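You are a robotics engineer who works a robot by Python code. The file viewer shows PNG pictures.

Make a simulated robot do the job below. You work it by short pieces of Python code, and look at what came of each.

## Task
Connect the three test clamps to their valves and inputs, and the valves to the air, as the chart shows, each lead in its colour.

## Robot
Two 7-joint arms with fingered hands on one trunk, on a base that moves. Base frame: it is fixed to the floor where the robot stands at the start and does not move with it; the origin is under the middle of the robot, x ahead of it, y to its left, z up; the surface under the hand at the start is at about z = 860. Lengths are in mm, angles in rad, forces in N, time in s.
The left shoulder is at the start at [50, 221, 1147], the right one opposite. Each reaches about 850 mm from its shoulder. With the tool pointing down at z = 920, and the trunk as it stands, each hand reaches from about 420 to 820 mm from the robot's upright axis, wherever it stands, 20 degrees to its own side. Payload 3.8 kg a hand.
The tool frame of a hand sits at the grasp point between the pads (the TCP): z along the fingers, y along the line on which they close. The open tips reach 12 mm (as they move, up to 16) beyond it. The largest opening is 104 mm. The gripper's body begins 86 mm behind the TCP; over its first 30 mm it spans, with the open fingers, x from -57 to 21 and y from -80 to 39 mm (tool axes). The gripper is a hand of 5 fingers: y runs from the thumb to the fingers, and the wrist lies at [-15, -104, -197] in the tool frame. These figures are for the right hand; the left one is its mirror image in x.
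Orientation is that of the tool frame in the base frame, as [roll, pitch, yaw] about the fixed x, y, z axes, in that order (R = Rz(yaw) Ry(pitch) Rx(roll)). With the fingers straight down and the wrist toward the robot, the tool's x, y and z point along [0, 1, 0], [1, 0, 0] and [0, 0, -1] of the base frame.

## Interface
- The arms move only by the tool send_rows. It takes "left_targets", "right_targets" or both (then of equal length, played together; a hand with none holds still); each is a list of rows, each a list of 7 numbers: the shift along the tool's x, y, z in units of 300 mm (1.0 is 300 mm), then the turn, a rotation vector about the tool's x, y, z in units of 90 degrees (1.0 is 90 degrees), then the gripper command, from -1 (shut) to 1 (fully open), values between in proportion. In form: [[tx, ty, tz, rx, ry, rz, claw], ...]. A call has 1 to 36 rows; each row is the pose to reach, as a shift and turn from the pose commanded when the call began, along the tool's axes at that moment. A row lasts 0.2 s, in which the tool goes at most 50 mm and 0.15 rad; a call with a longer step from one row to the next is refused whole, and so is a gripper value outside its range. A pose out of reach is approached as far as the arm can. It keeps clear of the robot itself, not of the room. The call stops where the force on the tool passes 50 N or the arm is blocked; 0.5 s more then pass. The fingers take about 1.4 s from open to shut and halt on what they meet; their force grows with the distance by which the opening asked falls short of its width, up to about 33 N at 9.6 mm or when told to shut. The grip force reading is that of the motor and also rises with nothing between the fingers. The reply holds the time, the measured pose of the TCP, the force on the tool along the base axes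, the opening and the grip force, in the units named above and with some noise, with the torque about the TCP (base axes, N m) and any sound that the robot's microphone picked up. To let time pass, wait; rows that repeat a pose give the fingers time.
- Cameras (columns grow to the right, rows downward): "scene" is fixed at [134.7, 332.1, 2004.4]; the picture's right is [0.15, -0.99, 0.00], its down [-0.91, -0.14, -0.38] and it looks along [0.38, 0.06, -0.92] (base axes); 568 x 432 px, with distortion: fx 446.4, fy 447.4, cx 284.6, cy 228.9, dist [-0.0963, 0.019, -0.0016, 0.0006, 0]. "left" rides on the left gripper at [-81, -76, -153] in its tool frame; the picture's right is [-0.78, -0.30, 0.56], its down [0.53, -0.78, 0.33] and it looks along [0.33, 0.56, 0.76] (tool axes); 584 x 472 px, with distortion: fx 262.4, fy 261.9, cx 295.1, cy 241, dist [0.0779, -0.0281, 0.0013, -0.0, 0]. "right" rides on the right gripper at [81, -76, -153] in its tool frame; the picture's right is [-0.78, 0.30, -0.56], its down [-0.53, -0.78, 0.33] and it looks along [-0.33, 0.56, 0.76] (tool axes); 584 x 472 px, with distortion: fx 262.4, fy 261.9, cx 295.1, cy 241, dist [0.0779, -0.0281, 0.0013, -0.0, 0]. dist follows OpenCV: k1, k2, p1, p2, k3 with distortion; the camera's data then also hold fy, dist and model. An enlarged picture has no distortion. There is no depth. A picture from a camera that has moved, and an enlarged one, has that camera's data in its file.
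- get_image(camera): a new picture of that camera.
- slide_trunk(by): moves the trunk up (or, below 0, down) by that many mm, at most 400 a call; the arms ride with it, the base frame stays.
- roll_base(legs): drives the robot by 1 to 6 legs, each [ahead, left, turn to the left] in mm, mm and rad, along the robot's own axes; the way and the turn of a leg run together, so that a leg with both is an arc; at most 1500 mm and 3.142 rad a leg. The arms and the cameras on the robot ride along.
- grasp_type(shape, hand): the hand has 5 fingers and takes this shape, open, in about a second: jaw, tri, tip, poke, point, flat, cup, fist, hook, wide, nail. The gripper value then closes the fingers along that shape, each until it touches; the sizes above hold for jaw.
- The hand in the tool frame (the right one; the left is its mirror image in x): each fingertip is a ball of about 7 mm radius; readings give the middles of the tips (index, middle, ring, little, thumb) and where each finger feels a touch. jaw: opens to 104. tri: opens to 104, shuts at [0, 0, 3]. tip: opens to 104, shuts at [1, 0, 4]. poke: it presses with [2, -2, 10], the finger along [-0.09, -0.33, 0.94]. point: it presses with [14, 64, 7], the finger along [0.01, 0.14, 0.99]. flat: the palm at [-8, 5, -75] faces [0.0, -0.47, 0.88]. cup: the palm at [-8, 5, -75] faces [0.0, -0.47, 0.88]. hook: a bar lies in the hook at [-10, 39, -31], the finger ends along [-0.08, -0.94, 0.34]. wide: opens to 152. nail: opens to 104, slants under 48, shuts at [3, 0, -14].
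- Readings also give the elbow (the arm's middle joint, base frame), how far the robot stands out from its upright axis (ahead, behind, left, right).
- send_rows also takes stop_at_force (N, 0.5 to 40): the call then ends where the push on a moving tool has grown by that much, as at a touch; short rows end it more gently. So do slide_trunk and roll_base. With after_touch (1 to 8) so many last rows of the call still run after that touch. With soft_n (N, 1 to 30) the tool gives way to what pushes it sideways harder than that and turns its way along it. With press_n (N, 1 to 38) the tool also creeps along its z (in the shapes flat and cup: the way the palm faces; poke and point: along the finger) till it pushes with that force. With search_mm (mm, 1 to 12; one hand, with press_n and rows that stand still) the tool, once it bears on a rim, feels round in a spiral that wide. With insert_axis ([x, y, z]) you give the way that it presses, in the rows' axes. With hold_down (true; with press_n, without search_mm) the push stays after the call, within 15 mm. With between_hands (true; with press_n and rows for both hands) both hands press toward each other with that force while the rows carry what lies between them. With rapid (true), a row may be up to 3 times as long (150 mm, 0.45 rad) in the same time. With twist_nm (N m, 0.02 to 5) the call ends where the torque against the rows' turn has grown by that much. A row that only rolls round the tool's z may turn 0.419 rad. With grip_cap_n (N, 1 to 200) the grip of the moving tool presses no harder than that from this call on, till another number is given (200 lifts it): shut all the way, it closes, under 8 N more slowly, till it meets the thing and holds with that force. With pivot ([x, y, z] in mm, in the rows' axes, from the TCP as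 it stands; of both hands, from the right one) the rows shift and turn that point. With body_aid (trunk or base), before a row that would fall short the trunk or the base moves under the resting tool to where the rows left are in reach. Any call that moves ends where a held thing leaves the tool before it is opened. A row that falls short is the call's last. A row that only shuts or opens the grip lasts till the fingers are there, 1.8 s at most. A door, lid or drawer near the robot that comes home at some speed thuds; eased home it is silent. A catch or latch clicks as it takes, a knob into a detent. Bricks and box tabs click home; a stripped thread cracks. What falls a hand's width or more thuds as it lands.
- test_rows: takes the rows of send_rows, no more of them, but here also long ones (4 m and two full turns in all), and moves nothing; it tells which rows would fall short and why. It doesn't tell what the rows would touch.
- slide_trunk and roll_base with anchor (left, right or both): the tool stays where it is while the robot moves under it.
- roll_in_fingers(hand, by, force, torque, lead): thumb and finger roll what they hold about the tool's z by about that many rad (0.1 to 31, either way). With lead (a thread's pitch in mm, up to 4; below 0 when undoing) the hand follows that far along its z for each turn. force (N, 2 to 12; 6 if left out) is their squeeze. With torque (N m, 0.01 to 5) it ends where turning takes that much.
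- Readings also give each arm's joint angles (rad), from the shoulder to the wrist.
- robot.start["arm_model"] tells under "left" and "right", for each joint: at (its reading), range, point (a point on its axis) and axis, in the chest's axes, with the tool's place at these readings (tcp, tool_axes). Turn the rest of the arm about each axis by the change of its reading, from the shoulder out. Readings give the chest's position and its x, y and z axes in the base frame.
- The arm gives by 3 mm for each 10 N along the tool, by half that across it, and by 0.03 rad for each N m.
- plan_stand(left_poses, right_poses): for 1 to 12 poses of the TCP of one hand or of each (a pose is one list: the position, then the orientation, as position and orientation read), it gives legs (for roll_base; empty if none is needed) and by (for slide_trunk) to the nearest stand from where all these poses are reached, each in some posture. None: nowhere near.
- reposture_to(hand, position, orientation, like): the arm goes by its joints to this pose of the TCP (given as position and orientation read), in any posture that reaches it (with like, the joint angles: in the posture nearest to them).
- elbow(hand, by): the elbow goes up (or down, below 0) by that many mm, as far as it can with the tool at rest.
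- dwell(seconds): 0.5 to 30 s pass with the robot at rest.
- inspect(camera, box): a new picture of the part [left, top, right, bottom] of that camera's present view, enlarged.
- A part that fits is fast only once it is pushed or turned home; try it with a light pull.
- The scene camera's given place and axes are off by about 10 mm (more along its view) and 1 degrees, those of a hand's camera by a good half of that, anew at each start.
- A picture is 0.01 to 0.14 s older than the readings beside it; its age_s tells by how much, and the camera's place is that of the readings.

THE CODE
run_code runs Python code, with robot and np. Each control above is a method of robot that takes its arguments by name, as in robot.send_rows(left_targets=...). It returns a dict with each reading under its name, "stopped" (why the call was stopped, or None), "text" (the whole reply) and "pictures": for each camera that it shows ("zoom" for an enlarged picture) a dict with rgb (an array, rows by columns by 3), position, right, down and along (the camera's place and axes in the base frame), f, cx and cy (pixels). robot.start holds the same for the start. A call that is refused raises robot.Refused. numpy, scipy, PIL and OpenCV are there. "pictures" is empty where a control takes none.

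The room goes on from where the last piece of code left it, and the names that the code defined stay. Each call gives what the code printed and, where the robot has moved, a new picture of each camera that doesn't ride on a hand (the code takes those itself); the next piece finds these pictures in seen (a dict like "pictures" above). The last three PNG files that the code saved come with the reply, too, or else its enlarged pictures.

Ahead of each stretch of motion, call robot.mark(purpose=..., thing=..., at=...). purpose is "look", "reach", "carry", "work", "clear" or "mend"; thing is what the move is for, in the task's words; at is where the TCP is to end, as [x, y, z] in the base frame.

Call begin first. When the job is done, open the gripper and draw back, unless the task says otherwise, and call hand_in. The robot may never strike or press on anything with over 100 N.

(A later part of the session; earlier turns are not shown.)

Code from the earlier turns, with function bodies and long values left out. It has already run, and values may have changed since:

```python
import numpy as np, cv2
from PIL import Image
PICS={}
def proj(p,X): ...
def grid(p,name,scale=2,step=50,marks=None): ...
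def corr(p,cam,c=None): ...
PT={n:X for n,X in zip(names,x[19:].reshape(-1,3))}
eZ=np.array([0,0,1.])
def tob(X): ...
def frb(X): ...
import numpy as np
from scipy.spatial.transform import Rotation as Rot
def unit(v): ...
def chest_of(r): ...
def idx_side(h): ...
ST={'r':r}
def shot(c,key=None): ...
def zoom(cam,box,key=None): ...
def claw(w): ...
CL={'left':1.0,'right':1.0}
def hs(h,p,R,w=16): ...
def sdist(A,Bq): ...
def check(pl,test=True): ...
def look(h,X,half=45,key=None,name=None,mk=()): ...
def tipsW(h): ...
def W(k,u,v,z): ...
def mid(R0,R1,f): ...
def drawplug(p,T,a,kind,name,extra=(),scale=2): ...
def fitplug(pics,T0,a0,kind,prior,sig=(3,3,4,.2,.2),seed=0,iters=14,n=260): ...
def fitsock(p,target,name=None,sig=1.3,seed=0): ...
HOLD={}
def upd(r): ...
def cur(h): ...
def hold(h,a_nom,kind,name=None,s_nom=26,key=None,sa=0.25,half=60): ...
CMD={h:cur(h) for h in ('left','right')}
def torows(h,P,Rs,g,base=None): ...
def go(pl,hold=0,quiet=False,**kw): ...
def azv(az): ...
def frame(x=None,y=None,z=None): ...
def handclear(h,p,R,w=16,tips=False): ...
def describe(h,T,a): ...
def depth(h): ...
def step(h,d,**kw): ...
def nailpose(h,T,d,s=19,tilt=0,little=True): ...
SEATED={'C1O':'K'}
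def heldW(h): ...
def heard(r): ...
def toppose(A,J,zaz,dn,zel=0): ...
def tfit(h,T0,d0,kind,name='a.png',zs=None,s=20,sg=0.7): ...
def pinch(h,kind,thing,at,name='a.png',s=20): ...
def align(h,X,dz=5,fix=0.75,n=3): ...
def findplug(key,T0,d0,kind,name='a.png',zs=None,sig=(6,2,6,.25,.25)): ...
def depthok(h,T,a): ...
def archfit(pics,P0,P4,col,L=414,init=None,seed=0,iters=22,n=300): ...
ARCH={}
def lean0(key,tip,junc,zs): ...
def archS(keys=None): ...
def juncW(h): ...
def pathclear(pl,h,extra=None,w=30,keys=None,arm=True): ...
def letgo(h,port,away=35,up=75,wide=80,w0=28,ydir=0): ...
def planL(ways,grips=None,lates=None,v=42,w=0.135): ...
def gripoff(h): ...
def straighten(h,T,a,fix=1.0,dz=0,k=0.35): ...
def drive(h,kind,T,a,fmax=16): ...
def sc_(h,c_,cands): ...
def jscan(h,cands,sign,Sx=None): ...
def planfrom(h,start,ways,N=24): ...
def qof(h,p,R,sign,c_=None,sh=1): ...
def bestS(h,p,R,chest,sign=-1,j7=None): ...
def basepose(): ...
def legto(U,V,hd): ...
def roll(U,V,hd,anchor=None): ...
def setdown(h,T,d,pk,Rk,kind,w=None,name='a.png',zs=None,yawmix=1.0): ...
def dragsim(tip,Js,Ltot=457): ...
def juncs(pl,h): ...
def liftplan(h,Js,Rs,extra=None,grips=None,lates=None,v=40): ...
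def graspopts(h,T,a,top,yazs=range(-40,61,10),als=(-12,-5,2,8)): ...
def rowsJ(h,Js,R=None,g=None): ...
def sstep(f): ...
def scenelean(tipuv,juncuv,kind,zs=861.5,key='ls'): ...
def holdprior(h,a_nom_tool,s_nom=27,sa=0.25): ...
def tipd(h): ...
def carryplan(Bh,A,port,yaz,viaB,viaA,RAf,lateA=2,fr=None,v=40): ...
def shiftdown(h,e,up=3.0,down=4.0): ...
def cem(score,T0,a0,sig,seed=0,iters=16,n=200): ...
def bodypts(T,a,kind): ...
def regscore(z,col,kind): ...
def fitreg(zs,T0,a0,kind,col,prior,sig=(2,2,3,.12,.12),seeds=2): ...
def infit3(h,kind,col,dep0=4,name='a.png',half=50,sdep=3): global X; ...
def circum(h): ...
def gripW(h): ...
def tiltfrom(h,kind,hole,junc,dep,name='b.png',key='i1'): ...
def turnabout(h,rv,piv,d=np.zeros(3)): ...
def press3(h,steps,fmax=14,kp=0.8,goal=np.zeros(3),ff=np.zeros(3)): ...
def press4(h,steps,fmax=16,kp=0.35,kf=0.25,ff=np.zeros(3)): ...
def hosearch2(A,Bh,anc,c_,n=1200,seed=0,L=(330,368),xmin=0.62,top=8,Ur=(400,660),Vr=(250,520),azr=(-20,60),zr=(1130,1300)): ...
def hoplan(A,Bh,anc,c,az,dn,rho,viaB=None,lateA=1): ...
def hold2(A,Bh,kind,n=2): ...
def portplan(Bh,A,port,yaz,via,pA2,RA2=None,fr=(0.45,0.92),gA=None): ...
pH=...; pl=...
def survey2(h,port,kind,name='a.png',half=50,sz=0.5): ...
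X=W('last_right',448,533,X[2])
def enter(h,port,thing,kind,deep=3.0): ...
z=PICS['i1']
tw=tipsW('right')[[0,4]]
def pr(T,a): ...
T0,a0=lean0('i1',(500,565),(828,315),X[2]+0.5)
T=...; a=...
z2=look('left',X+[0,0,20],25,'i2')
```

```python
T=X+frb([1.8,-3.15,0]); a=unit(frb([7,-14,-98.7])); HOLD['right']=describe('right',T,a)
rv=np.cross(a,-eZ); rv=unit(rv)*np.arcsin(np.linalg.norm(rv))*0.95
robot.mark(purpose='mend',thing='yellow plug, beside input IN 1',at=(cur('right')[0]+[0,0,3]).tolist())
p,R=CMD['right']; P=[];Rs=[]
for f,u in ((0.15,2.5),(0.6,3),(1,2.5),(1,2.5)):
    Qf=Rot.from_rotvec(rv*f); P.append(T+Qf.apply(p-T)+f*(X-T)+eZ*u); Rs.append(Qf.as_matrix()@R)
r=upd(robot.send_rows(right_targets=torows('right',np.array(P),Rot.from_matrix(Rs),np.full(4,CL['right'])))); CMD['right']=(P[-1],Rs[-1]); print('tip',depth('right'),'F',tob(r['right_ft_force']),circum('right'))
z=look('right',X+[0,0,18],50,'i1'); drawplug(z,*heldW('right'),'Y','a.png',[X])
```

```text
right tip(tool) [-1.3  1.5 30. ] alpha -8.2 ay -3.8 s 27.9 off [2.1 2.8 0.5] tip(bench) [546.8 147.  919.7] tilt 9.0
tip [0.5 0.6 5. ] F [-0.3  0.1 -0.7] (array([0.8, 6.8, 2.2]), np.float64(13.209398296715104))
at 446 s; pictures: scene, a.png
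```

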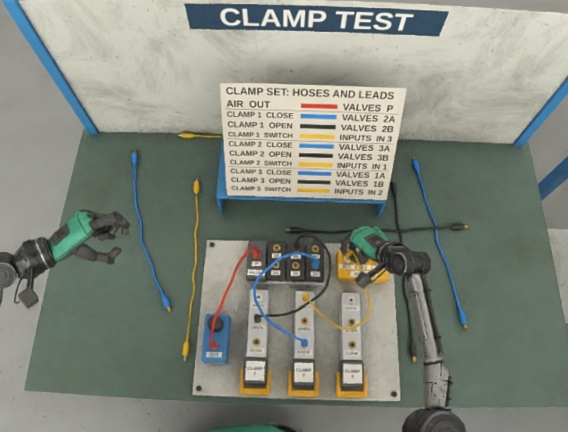

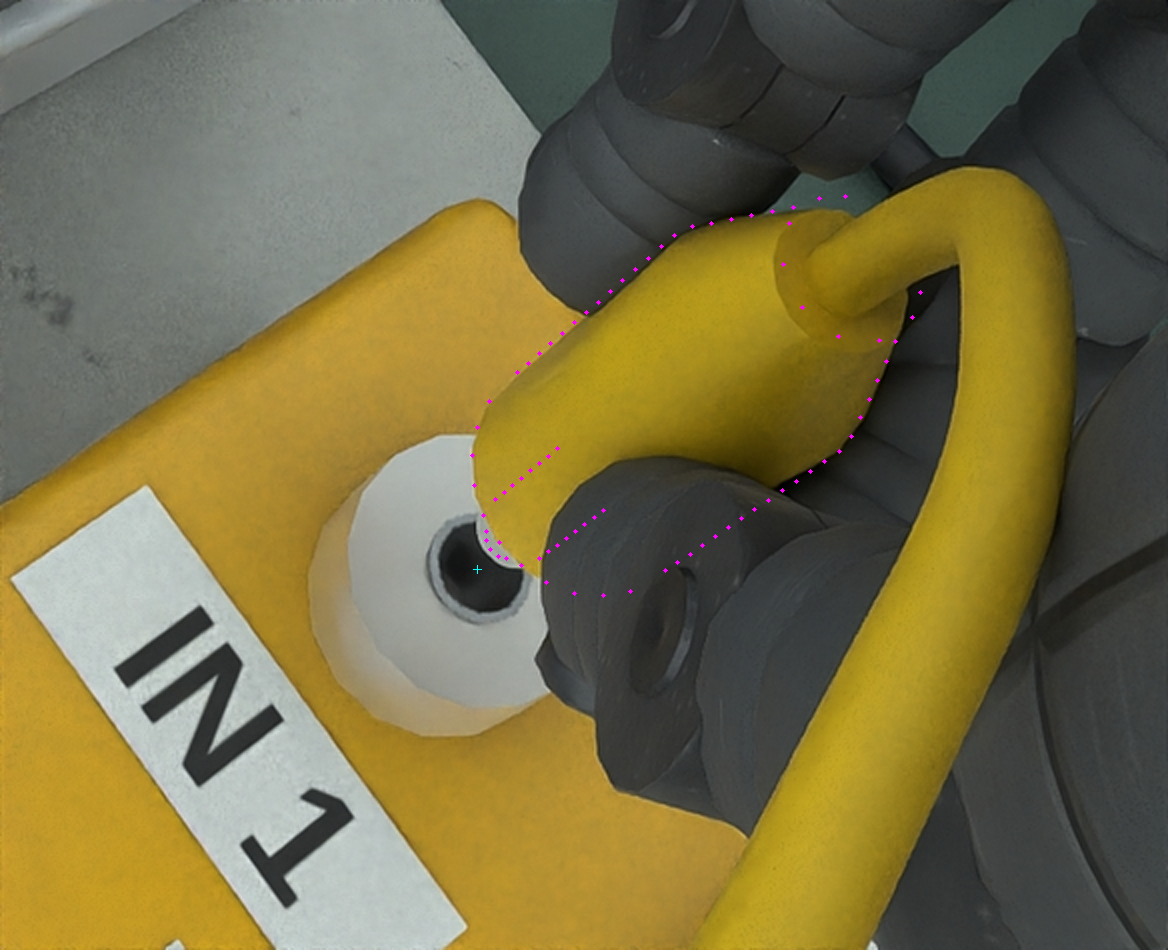

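```python
robot.mark(purpose='work',thing='yellow plug into input IN 1',at=(cur('right')[0]-[0,0,18]).tolist())
def down(h,d,lat=np.zeros(3),fr=(0.3,0.65,1,1)):
    p,R=CMD[h]; P=np.array([p+lat-eZ*d*f for f in fr])
    r=upd(robot.send_rows(**{h+'_targets':torows(h,P,Rot.from_matrix([R]*len(P)),np.full(len(P),CL[h]))})); CMD[h]=(P[-1],R); print('tip',depth(h),'F',tob(r[h+'_ft_force']),'grip',tob(gripW(h)-X),circum(h)[0],heard(r))
down('right',7.5,frb([-0.4,-0.4,0]))
z=look('right',X+[0,0,18],50,'i1'); drawplug(z,*heldW('right'),'Y','a.png',[X])
```

```text
tip [ 0.1 -0.7 -2.7] F [-0.8 -0.6  1.8] grip [ 3.9 -0.5 25.4] [0.8 6.8 2.2] []
at 447 s; pictures: scene, a.png
```

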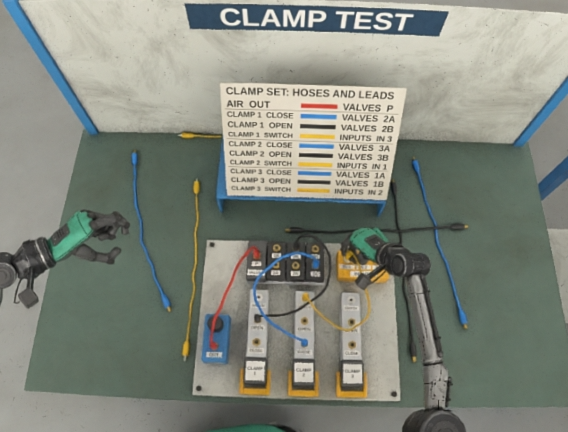

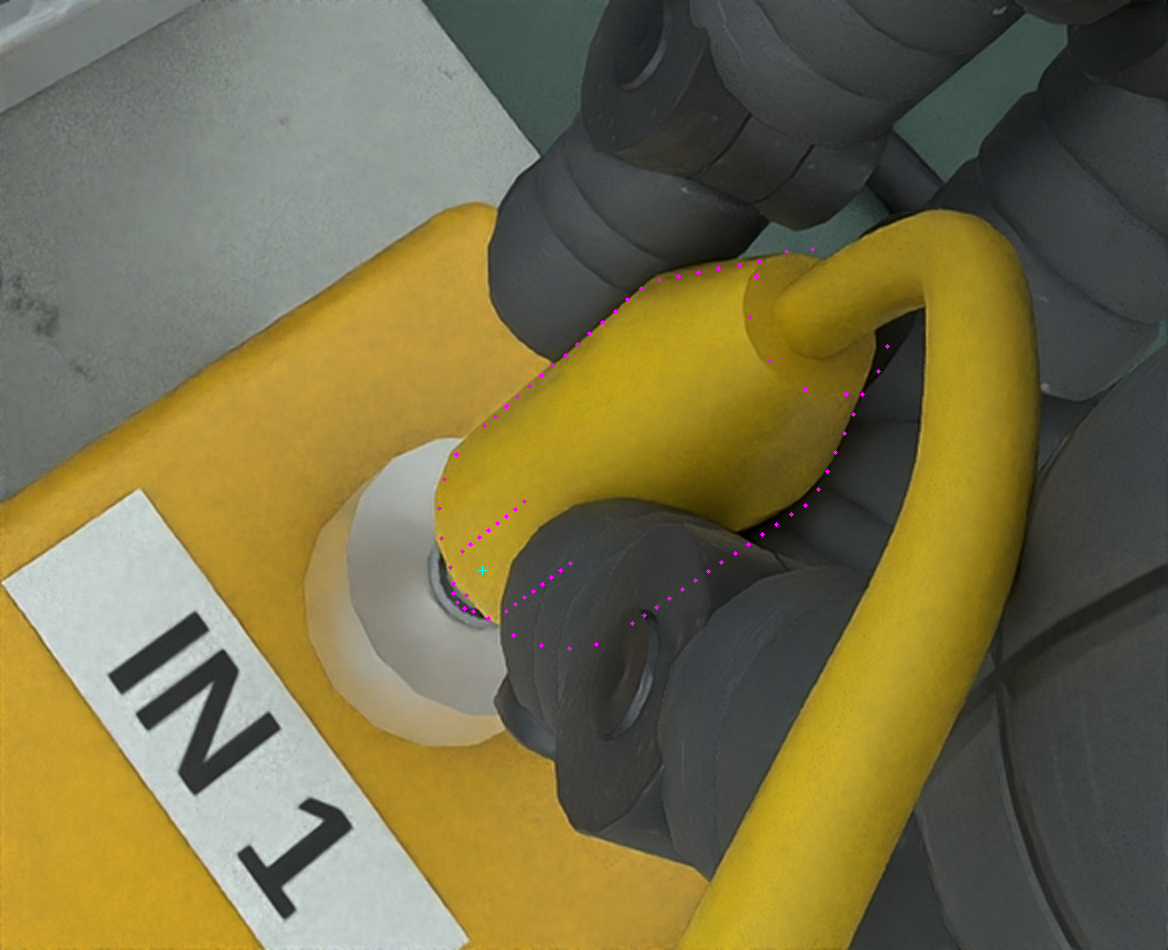

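```python
def press5(h,steps=(3,2.5,2.5,2.5,2.5,2,2,2),fmax=16,kp=0.45,kf=0.25,ff=np.zeros(3),extra=2.5):
    c0=circum(h)[0]; snapped=False; steps=list(steps)
    while steps:
        dz=steps.pop(0); dc=cur(h)[1]@((circum(h)[0]-c0)*[1,1,0]); g=gripoff(h)+dc*[1,1,0]; F=np.array(ST['r'][h+'_ft_force'])*[1,1,0]
        lat=-g*kp*(np.linalg.norm(g)>0.7)+F*kf*(np.linalg.norm(F)>1.5)+ff*dz
        p,R=CMD[h]; P=p+np.outer([0.6,1],lat-eZ*dz); r=upd(robot.send_rows(**{h+'_targets':torows(h,P,Rot.from_matrix([R]*2),np.full(2,CL[h]))})); CMD[h]=(P[-1],R)
        g=gripoff(h)+cur(h)[1]@((circum(h)[0]-c0)*[1,1,0])*[1,1,0]
        print('tip',depth(h),'grip',tob(g)[:2],circum(h)[0][:2],'F',tob(r[h+'_ft_force']),r['stopped'],heard(r))
        if snapped: return True
        if heard(r) or depth(h)[2]<-12.3:
            snapped=True; steps=[extra]
            if r[h+'_ft_force'][2]>15: return True
            continue
        if r[h+'_ft_force'][2]>fmax or r['stopped'] or np.linalg.norm(g)>3.2: return False
    return snapped
T,a,Xh=tiltfrom('right','Y',(481,573),(808,322),2.7)
if np.degrees(np.arccos(-a[2]))>3: straighten('right',T,a,0.8,k=0.2)
ok=press5('right',ff=frb([-0.1,-0.1,0])); print(ok)
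z=look('right',X+[0,0,18],50,'i1'); drawplug(z,*heldW('right'),'Y','a.png',[X])
```

```text
hole [-0.2 -0.1  0. ] axis [   1.4    0.1 -100. ]
right tip(tool) [-0.7  1.6 30.1] alpha -8.2 ay -3.2 s 27.9 off [2.7 2.6 0.5] tip(bench) [544.9 150.  917. ] tilt 0.8
tip [-2.1  0.5 -4.1] grip [-2.6  0.9] [1.2 7. ] F [-0.6  1.1  3.3] None []
tip [-0.8 -0.2 -6.1] grip [-1.3  0.2] [1.2 7. ] F [-1.7  0.1  5.1] None []
tip [-0.4  0.3 -5.6] grip [-1.   0.7] [1.2 7. ] F [-1.9  0.3  8.2] None []
tip [ 0.2  0.5 -5.9] grip [-0.4  0.8] [1.2 7. ] F [-4.1 -1.  10.5] None []
tip [-0.9 -0.4 -7.7] grip [-1.5 -0.1] [1.2 7. ] F [-1.2  0.8 10. ] None []
tip [-1.1 -1.4 -8.4] grip [-1.7 -1. ] [1.2 7. ] F [-1.6  1.6 12.1] None []
tip [-1.3 -1.2 -8.8] grip [-1.9 -0.8] [1.2 7. ] F [-1.7  0.9 13.9] None []
tip [ -0.1   0.5 -13.7] grip [-0.6  0.8] [1.1 7.1] F [-2.6 -1.8 13.4] None ['heard: snap']
tip [ -0.9  -0.1 -13.4] grip [-1.7  0.4] [1.4 6.9] F [-3.2  0.6 15.8] None []
True
at 453 s; pictures: scene, b.png, a.png
```

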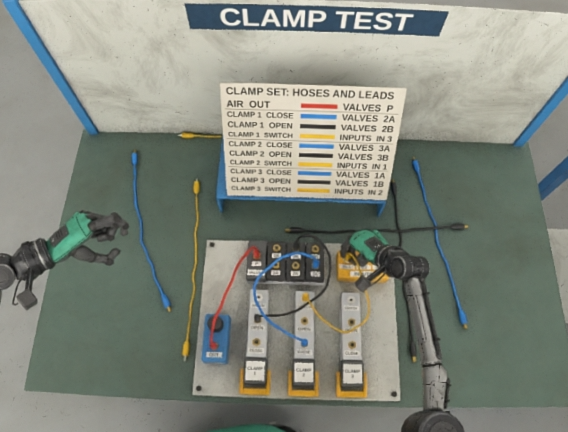

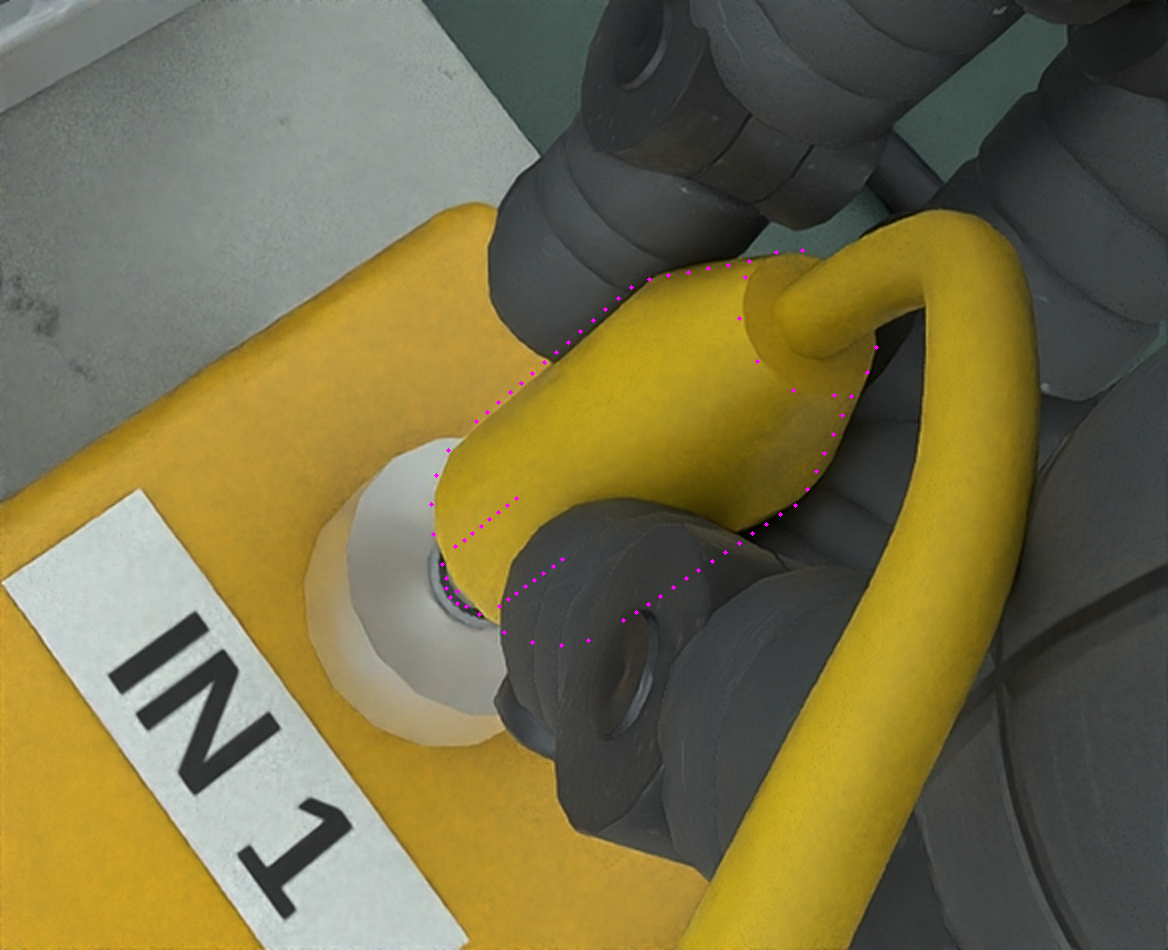

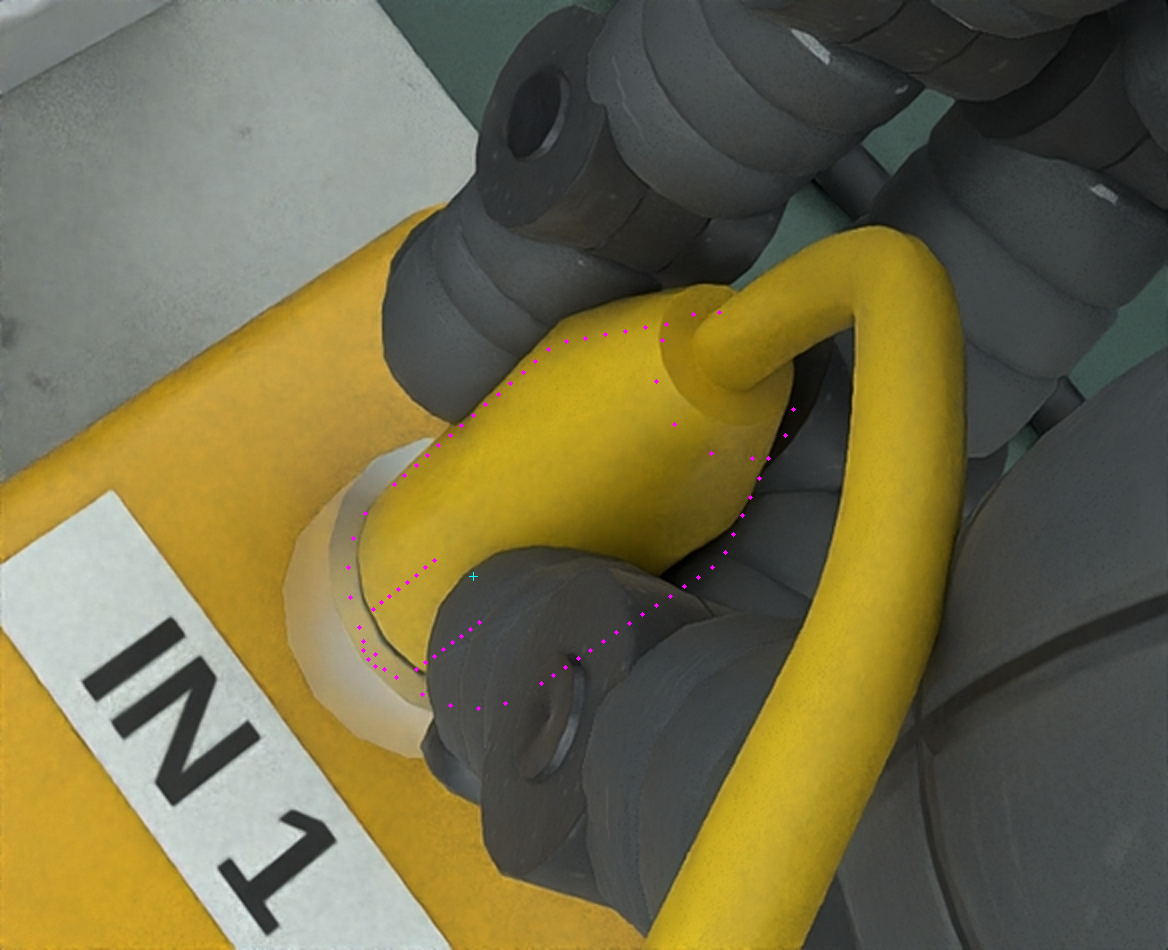

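```python
SEATED['IN1']='Y'
def finish2(h,port,away=35,up=100,wide=75,w0=28,ydir=0,pull=3.0):
    e=cur(h)[0]-CMD[h][0]; p,R=CMD[h]; P=p+np.outer([0.6,1,1],e*[0.5,0.5,0]+eZ*(min(max(e[2],0),13)+pull*0.5)); r=upd(robot.send_rows(**{h+'_targets':torows(h,P,Rot.from_matrix([R]*3),np.full(3,CL[h]))})); CMD[h]=(P[-1],R)
    print('pull: tip',depth(h),'F',tob(r[h+'_ft_force']),heard(r)); return letgo(h,port,away,up,wide,w0,ydir)
finish2('right','IN1',away=30,up=115)
grid(shot('right','r'),'a.png'); s=zoom('scene',[110,130,410,375],'sz'); grid(s,'b.png'); l_=shot('left','l')
```

```text
pull: tip [ -2.5  -0.4 -12.1] F [-2.6  0.2  2.7] []
t 455.3 None [] right [542.2 144.9 937.8] F [0.3, -0.5, -0.3] w 29.1 g 0.0 tips [8.0, 21.1, 3.2] [0.1, -22.4, 2.7] touch []
["right joints allow a turn about the tool's z of: [2.269, -0.349]"]
err [-3.1  1.8  1.2] 0.005 t 457.2 None [] right [ 559.2  117.1 1053.1] F [0.4, -0.6, 0.2] w 74.2 g 0.1 tips [8.7, 44.6, 3.8] [-0.3, -46.4, 3.9] touch []
at 457 s; pictures: scene, a.png, b.png
```

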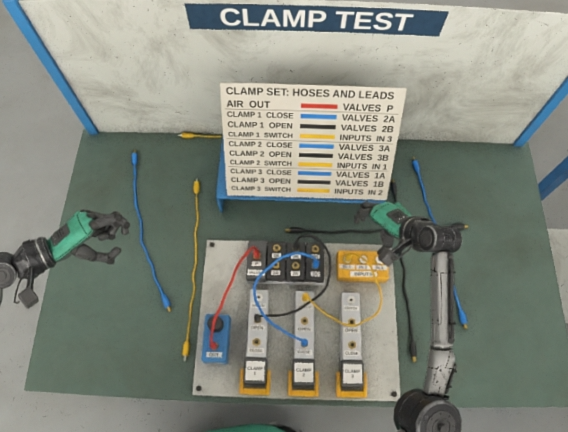

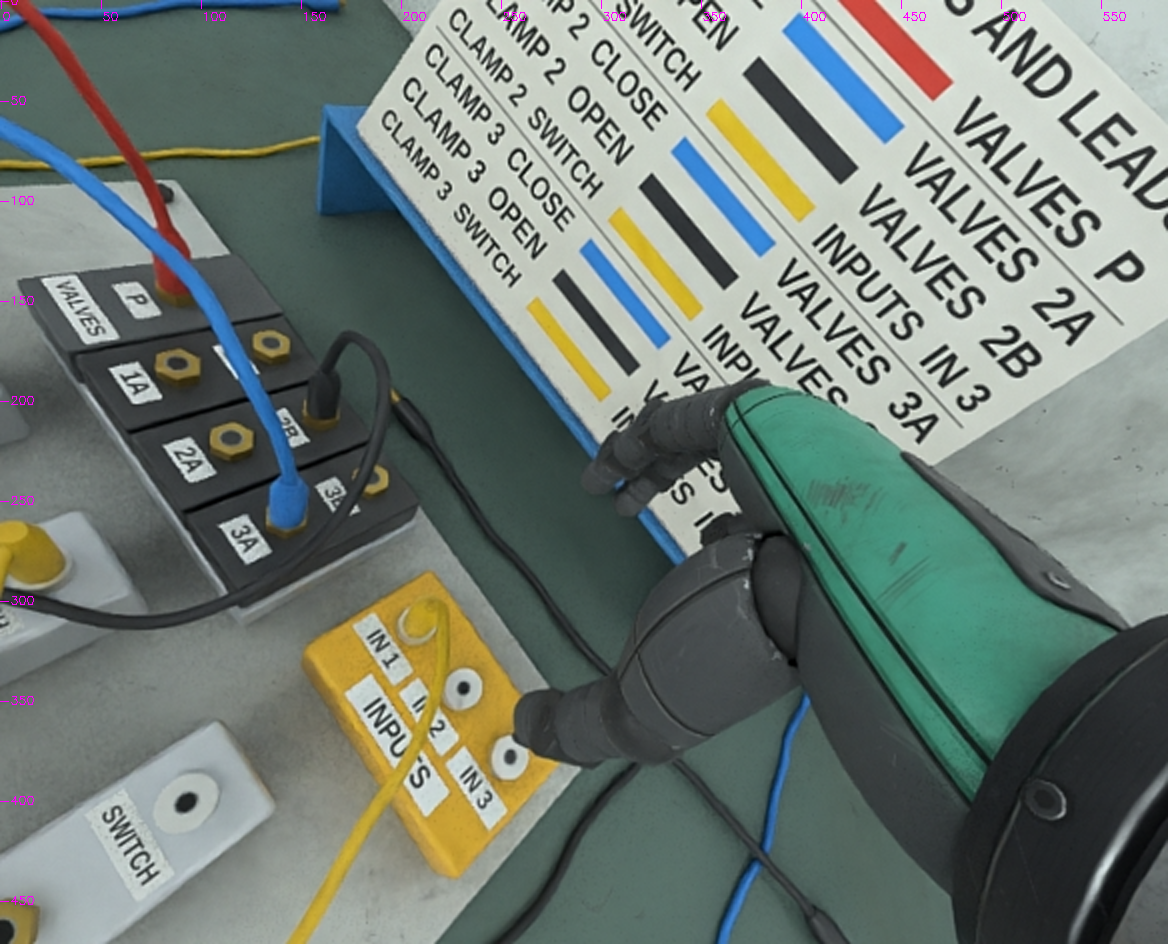

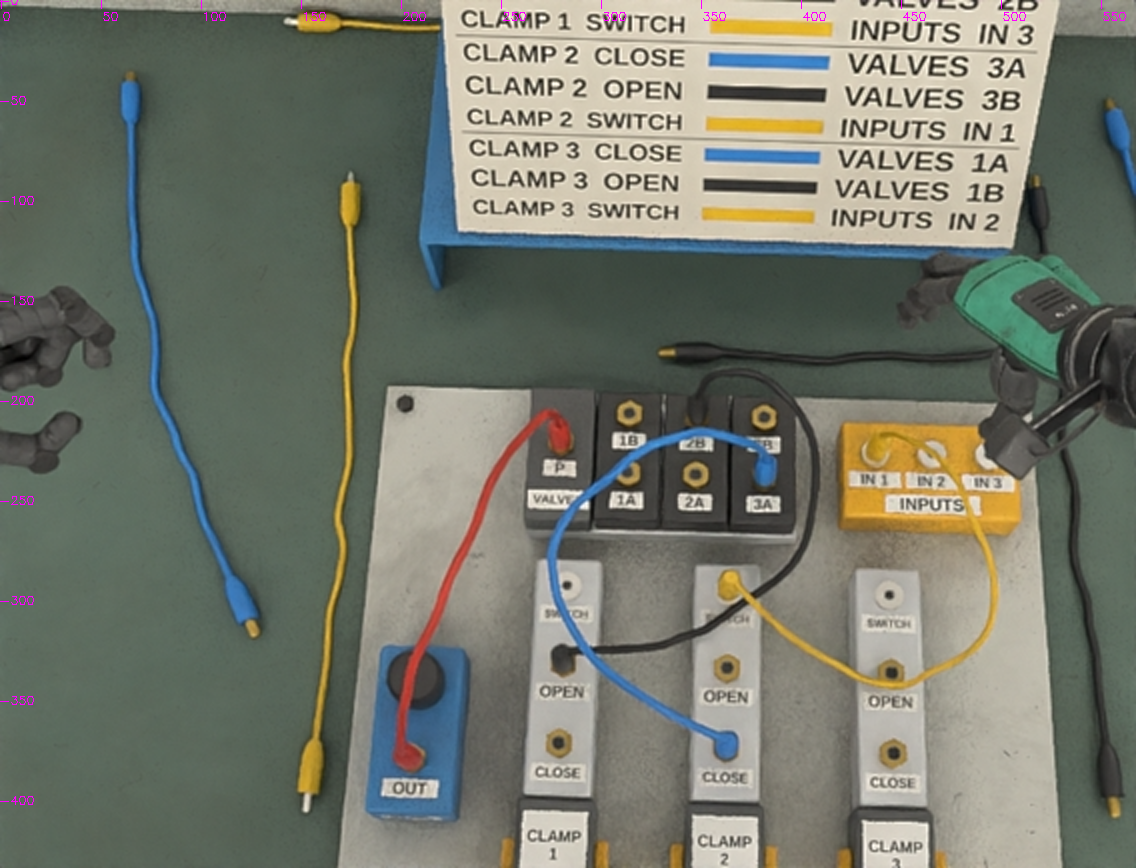

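```python
C,c=archfit([s,shot('right'),l_],PT['C2S']+[0,0,37],PT['IN1']+[0,0,37],'Y',init=np.array([frb([340,170,930]),frb([380,40,950]),frb([540,110,1030])])); print(round(c),[tob(x).round().tolist() for x in C[::4]]); ARCH['Y1']=C
z=look('scene',frb([425,620,868]),35,'ys')
T0=W('sz',254,635,868); J0=W('sz',229,575,868); TB,dB_=findplug('ys',T0,unit(T0-J0),'K','a.png')
Tf=W('sz',130,72,868); print(tob(Tf))
pk,Rk=nailpose('left',TB,dB_,20,0); ch=chest_of(ST['r'])
for dy in (0,-8,-15):
    R_=Rot.from_rotvec(eZ*np.radians(dy)).as_matrix()@Rk; print(dy,bestS('left',pk,R_,ch,-1,1),handclear('left',pk,R_,24),sdist(hs('left',pk,R_,24),archS()))
pl=planL({'left':[(frb([450,640,1080]),frame(z=-eZ,y=azv(10))),(frb([430,630,980]),frame(z=-eZ,y=azv(80))),(pk+[0,0,32],Rk)]},{'left':claw(24)}); check(pl); pathclear(pl,'left',None,24,arm=False)
```

```text
94 [[439.0, 260.0, 957.0], [399.0, 211.0, 929.0], [380.0, 164.0, 925.0], [378.0, 125.0, 936.0], [392.0, 98.0, 956.0], [417.0, 87.0, 979.0], [449.0, 89.0, 997.0], [483.0, 103.0, 1007.0], [515.0, 124.0, 1004.0], [538.0, 144.0, 984.0]]
plug [406.5 605.6 869.2] az -149 score 48
[888.4 775.5 868. ]
0 (0.13, array([ 1.7, -0.3, -2.1,  0.5,  1.7, -1.9,  2.6])) (13.1, 'table', [-2.0, -43.0, -30.0]) 50.554857986183706
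-8 (0.18, array([ 1.7, -0.2, -2.1,  0.7,  1.7, -1.8,  2.6])) (13.1, 'table', [-2.0, -43.0, -30.0]) 40.31661659168681
-15 (0.23, array([ 1.8, -0.2, -2.1,  0.8,  1.7, -1.7,  2.6])) (13.1, 'table', [-2.0, -43.0, -30.0]) 32.17299120319045
left N 26 clear 25 (45.1, 'table', [-2.0, -43.0, -30.0]) track (1.08, 0.13, 132) [1.79, -0.27, -2.22, 0.58, 1.88, -1.86, 2.63]
arm-arm 21 328
every row is in reach
left fingertips at the last pose, as now bent (base frame): [[335.0, 679.0, 901.0], [342.0, 652.0, 935.0], [331.0, 640.0, 942.0], [322.0, 632.0, 949.0], [362.0, 644.0, 902.0]]
[[224, 99], [222, 99], [217, 99], [214, 99], [210, 99], [207, 99], [202, 99], [197, 99], [189, 99], [170, 99], [151, 99], [136, 99], [124, 99], [115, 99], [108, 99], [104, 99], [102, 99], [97, 99], [82, 99], [68, 99], [54, 91], [43, 84], [37, 80], [38, 61], [41, 49], [42, 45]]
at 457 s; pictures: scene, a.png
```

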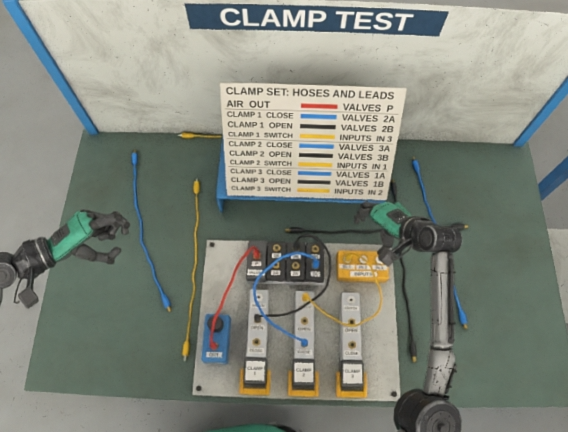

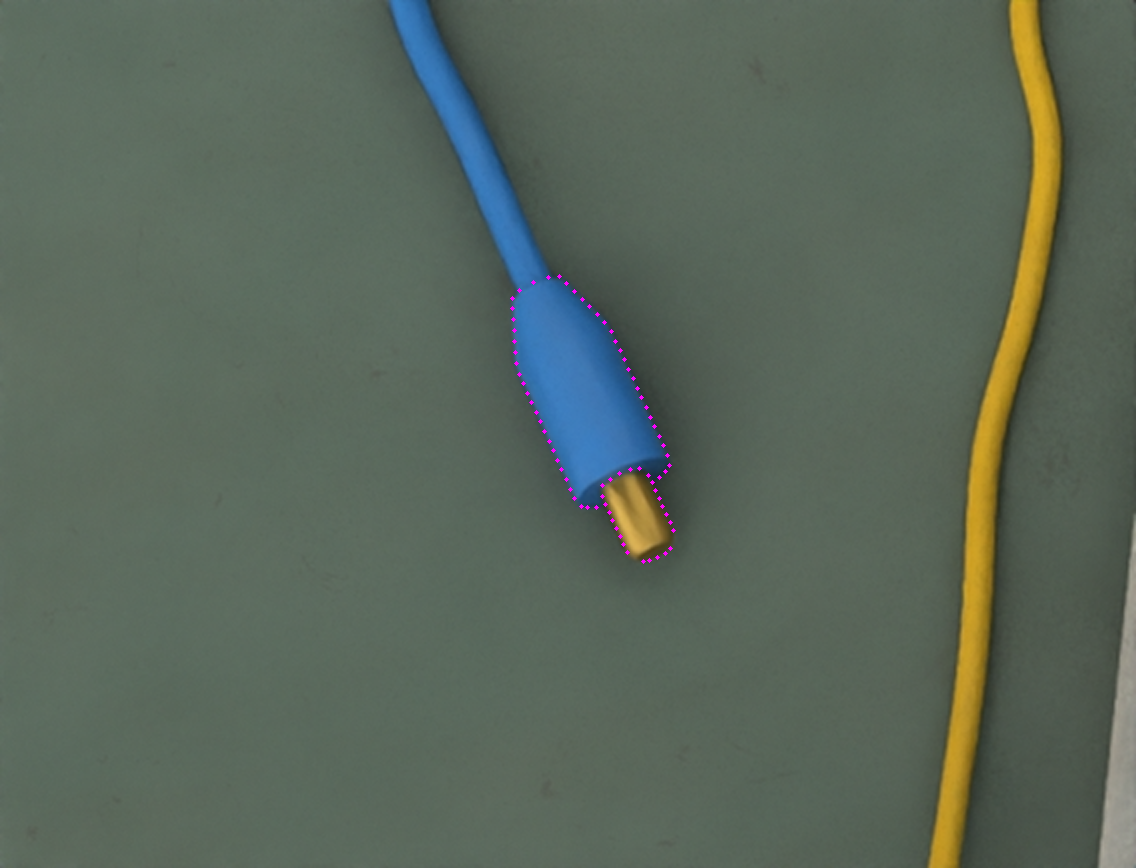

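```python
def yawed(h,T,d,dy,s=20):
    pk,Rk=nailpose(h,T,d,s,0); Q=Rot.from_rotvec(eZ*np.radians(dy)).as_matrix(); c=pk+Rk@[2.2*idx_side(h),0,-14.8]; return c+Q@(pk-c),Q@Rk
pk,Rk=yawed('left',TB,dB_,-7)
ways=[(frb([450,640,1080]),frame(z=-eZ,y=azv(10))),(frb([430,630,980]),frame(z=-eZ,y=azv(80))),(pk+[0,0,32],Rk)]
pl=planL({'left':ways},{'left':claw(25)})
P,Rs,g=pl['left']; t=robot.test_rows(left_targets=torows('left',np.r_[P,[pk+[0,0,10],pk-[0,0,6]]],Rot.concatenate([Rs,Rs[-1:],Rs[-1:]]),np.r_[g,g[-2:]]))['text']; print(t)
if t.startswith('every'):
    robot.mark(purpose='reach',thing='blue lead, near plug',at=pk.tolist())
    go(pl,hold=1); print(np.round(ST['r']['left_joint angles'],2))
    T,d,_,_=tfit('left',TB,dB_,'K')
```

```text
every row is in reach
left fingertips at the last pose, as now bent (base frame): [[337.0, 681.0, 863.0], [340.0, 653.0, 897.0], [328.0, 642.0, 904.0], [318.0, 635.0, 911.0], [360.0, 642.0, 864.0]]
["left joints allow a turn about the tool's z of: [4.189, -0.175]"]
err [-0.1  3.8 -0.5] 0.007 t 462.6 None [] left [423.2 612.4 887. ] F [-0.1, 0.4, -0.1] w 25.4 g 0.0 tips [-1.7, 19.8, -13.1] [-1.9, -19.9, -14.9] touch []
[ 1.7 -0.2 -1.8  0.7  1.4 -2.   2.6]
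plug [405.5 605.7 867. ] az -151 score 43 moved [-1.   0.1 -2.3]
left tip(tool) [17.1  1.4 19.2] alpha -88.3 ay -6.2 s 19.6 off [-0.6  3.6 32.6] tip(bench) [405.5 605.7 867. ] tilt 88.4
at 463 s; pictures: scene, a.png
```

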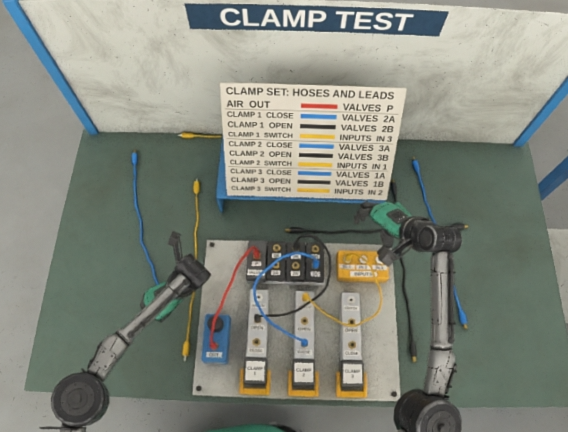

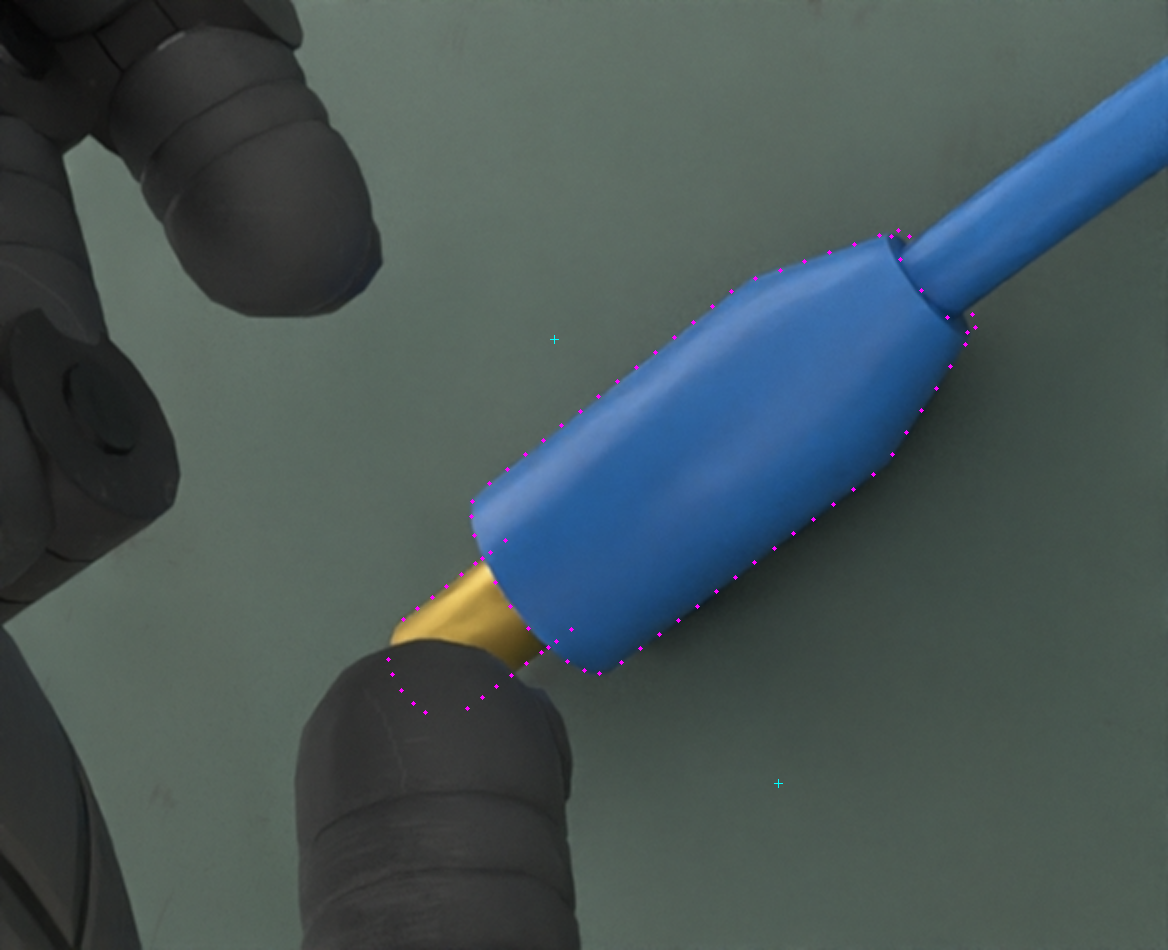

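```python
pk,Rk=yawed('left',T,d,-6,s=20.5)
T,a=setdown('left',T,d,pk,Rk,'K',name='b.png'); ok=depthok('left',T,a); print(ok,np.round(ST['r']['left_joint angles'],2))
if ok and ST['r']['left_ft_force'][2]>1.8: pinch('left','K','blue lead',frb([470,600,1340]))
```

```text
["left joints allow a turn about the tool's z of: [2.618, -0.175]"]
err [-0.5  2.1 -1.7] 0.004 t 463.9 None [] left [423.3 616.9 858.4] F [-0.6, -0.6, -0.5] w 25.4 g 0.0 tips [-1.7, 19.8, -13.1] [-1.9, -19.9, -14.9] touch []
t 465.1 None [] left [421.9 616.7 853.8] F [-1.2, 0.4, 2.2] w 25.8 g 0.0 tips [-2.1, 20.1, -14.0] [-1.9, -19.9, -14.9] touch [[-5.9, 15.7, -7.0]]
score 53 left tip(tool) [ 20.2  -2.5 -13. ] alpha -89.4 ay -6.2 s 22.4 off [-0.  -0.2  1.2] tip(bench) [404.2 606.4 866.7] tilt 89.2
True [ 1.6 -0.2 -1.8  0.7  1.3 -1.9  2.6]
t 466.9 None [] left [422.7 616.3 852.8] F [-1.1, 0.3, 5.0] w 10.7 g 12.5 tips [-3.5, 12.2, -14.1] [-2.3, -13.5, -15.8] touch [[-5.9, 9.9, -12.6], [-2.0, -8.2, -15.9]]
["left joints allow a turn about the tool's z of: [4.189, -0.175]"]
err [-0.7 -1.5  0.6] 0.002 t 468.0 None [] left [424.6 616.9 874.3] F [0.0, -0.2, -0.1] w 10.1 g 12.2 tips [-3.5, 12.2, -14.1] [-2.6, -14.1, -16.1] touch [[-3.8, 7.7, -14.3], [-3.4, -8.9, -15.5]]
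   moved [ 0.7  1.5 23.4]
score 45 left tip(tool) [ 19.3   0.4 -14.6] alpha -90.3 ay 0.4 s 22.4 off [-0.   1.2  0.6] tip(bench) [405.1 609.8 891.2] tilt 90.1
at 468 s; pictures: scene, b.png, a.png
```

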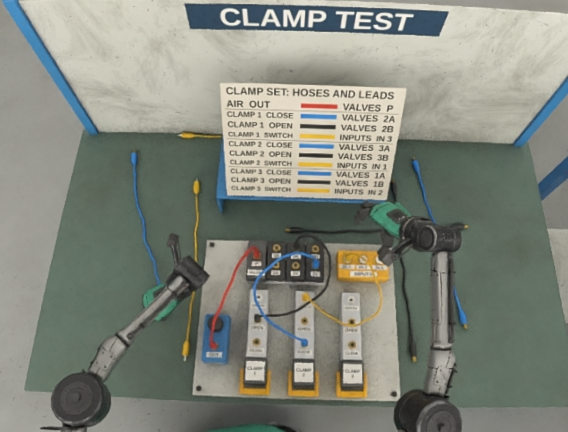

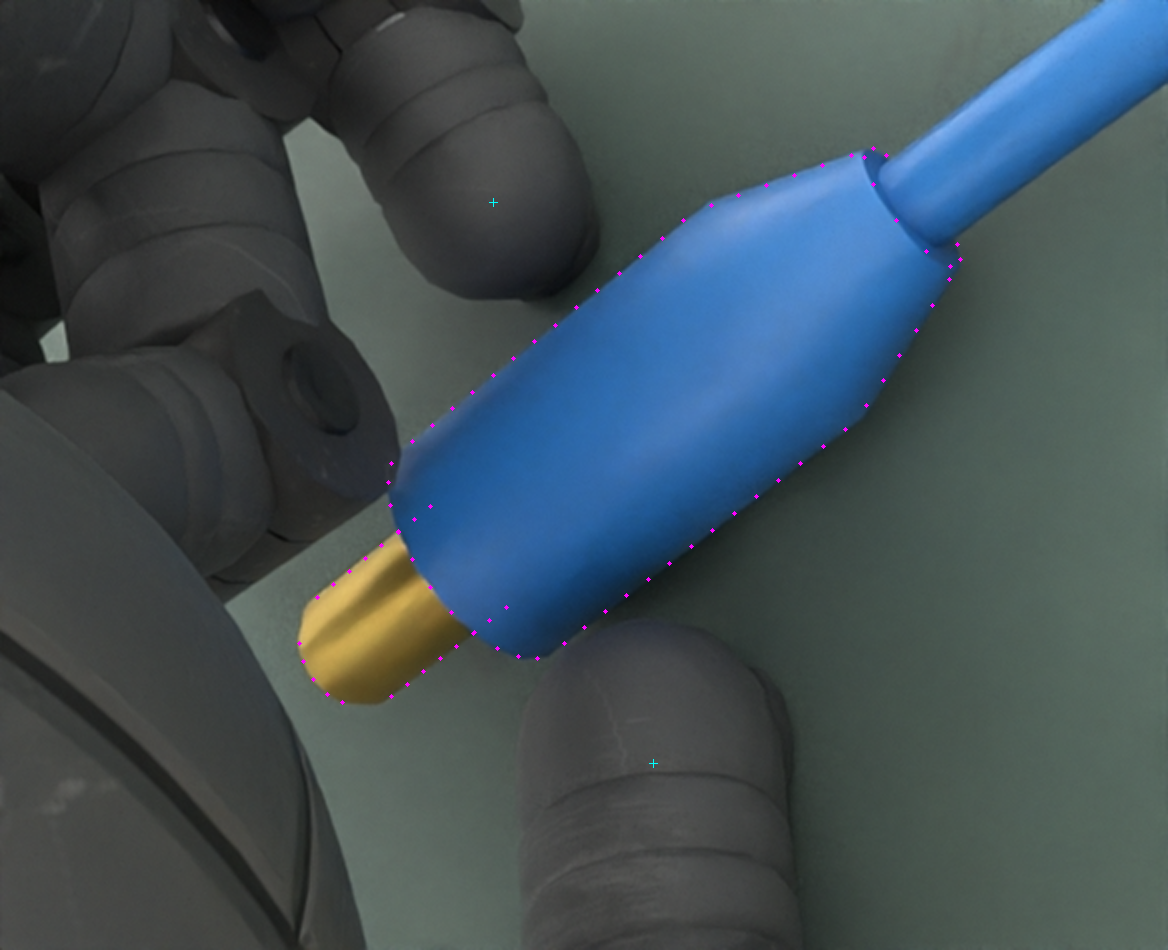

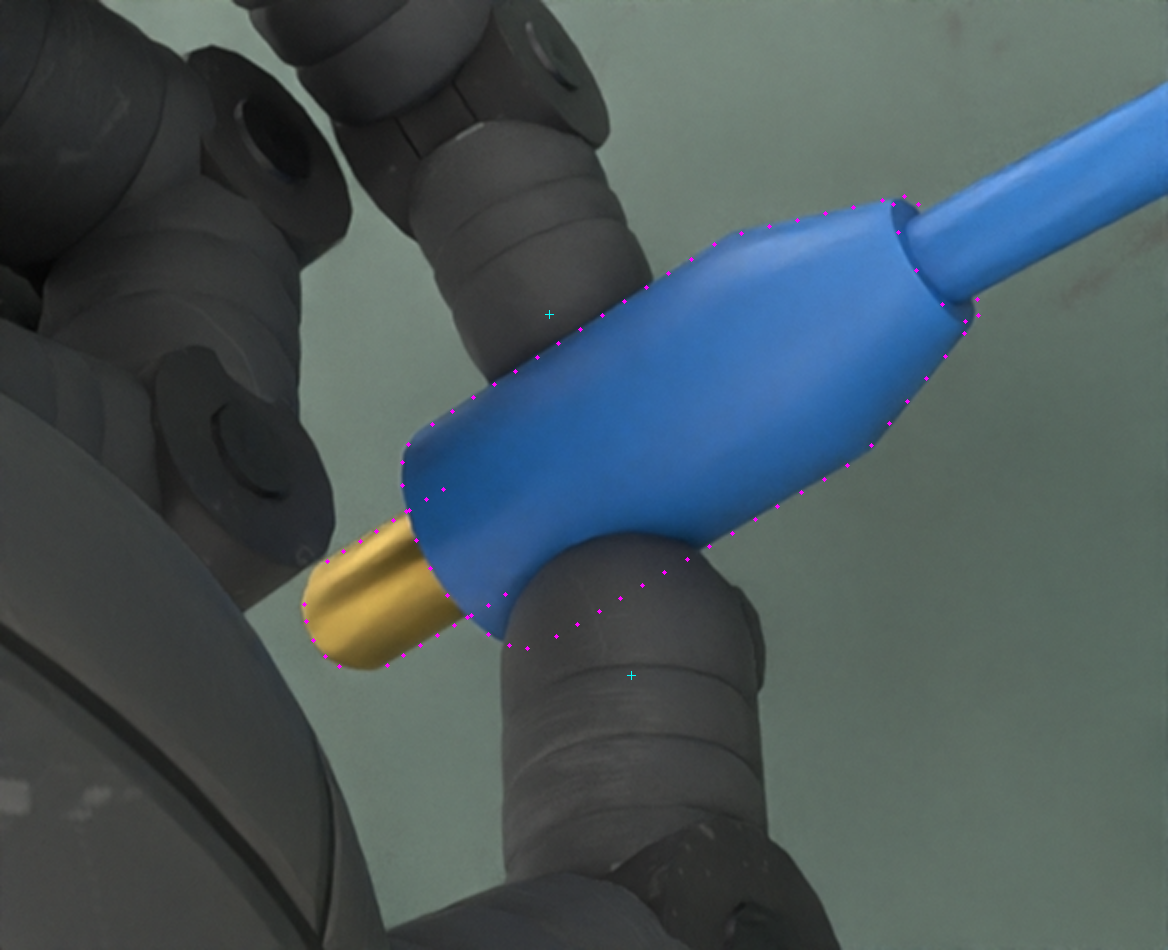

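```python
R1=frame(z=unit(-eZ+0.15*azv(0)),y=azv(65)); R2=frame(z=unit(-eZ+0.45*azv(-10)),y=azv(-10)); RT=toppose('left',[0,0,0],-25,-58,-32)[1]; R3=mid(R2,RT,0.6)
Js=[[420,670,1000],[375,765,1160],[365,800,1265],[405,745,1298],[440,645,1308]]
pl=liftplan('left',Js,[R1,R2,R3,mid(R2,RT,0.92),RT]); check(pl)
D=dragsim([888,775],juncs(pl,'left')); print(D[::len(D)//8].round().tolist(),D[-1].round())
go(pl,hold=2); print(heard(ST['r']))
hold('left',HOLD['left'][1],'K',None,s_nom=22); print(tob(juncW('left')))
z=look('scene',frb([440,700,890]),42,'ls'); grid(z,'a.png')
```

```text
left N 32 clear 0 (40.7, 'table', [-2.0, -39.0, -30.0]) track (1.56, 0.09, 54) [1.71, 0.6, -0.82, 1.32, 1.99, -1.01, -1.28]
arm-arm 0 341
left hand would fall short: row 27 (row 27: joint 3, 6 at its end (1 is at the shoulder); short by 16.0 mm and 3.334 rad; another posture of the arm reaches the last pose; with body_aid the robot looks for a place from which the rows are in reach)
left fingertips at the last pose, as now bent (base frame): [[376.0, 694.0, 1329.0], [348.0, 723.0, 1356.0], [352.0, 732.0, 1370.0], [355.0, 739.0, 1381.0], [375.0, 718.0, 1319.0]]
[[863.0, 767.0, 18.0, 462.0], [845.0, 761.0, 15.0, 429.0], [819.0, 756.0, 10.0, 412.0], [784.0, 751.0, 5.0, 388.0], [732.0, 750.0, -1.0, 352.0], [654.0, 755.0, -6.0, 289.0], [578.0, 765.0, -9.0, 218.0], [542.0, 767.0, 12.0, 138.0]] [497. 732.  57. 105.]
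["left joints allow a turn about the tool's z of: [1.92, -0.698]"]
err [-0.2  0.4  2.9] 0.004 t 475.1 None [] left [ 471.4  648.8 1319.6] F [-0.1, -0.2, -0.1] w 10.5 g 12.0 tips [-4.7, 11.0, -13.8] [-3.0, -14.2, -14.9] touch [[-3.6, 7.3, -13.7], [-2.8, -9.1, -15.3]]
[]
score 36 left tip(tool) [ 18.4  -2.  -21.2] alpha -107.2 ay -4.3 s 23.3 off [0.1 1.3 0. ] tip(bench) [ 466.3  663.1 1343.2] tilt 143.9
[ 447.1  640.8 1302.8]
at 478 s; pictures: scene, a.png
```

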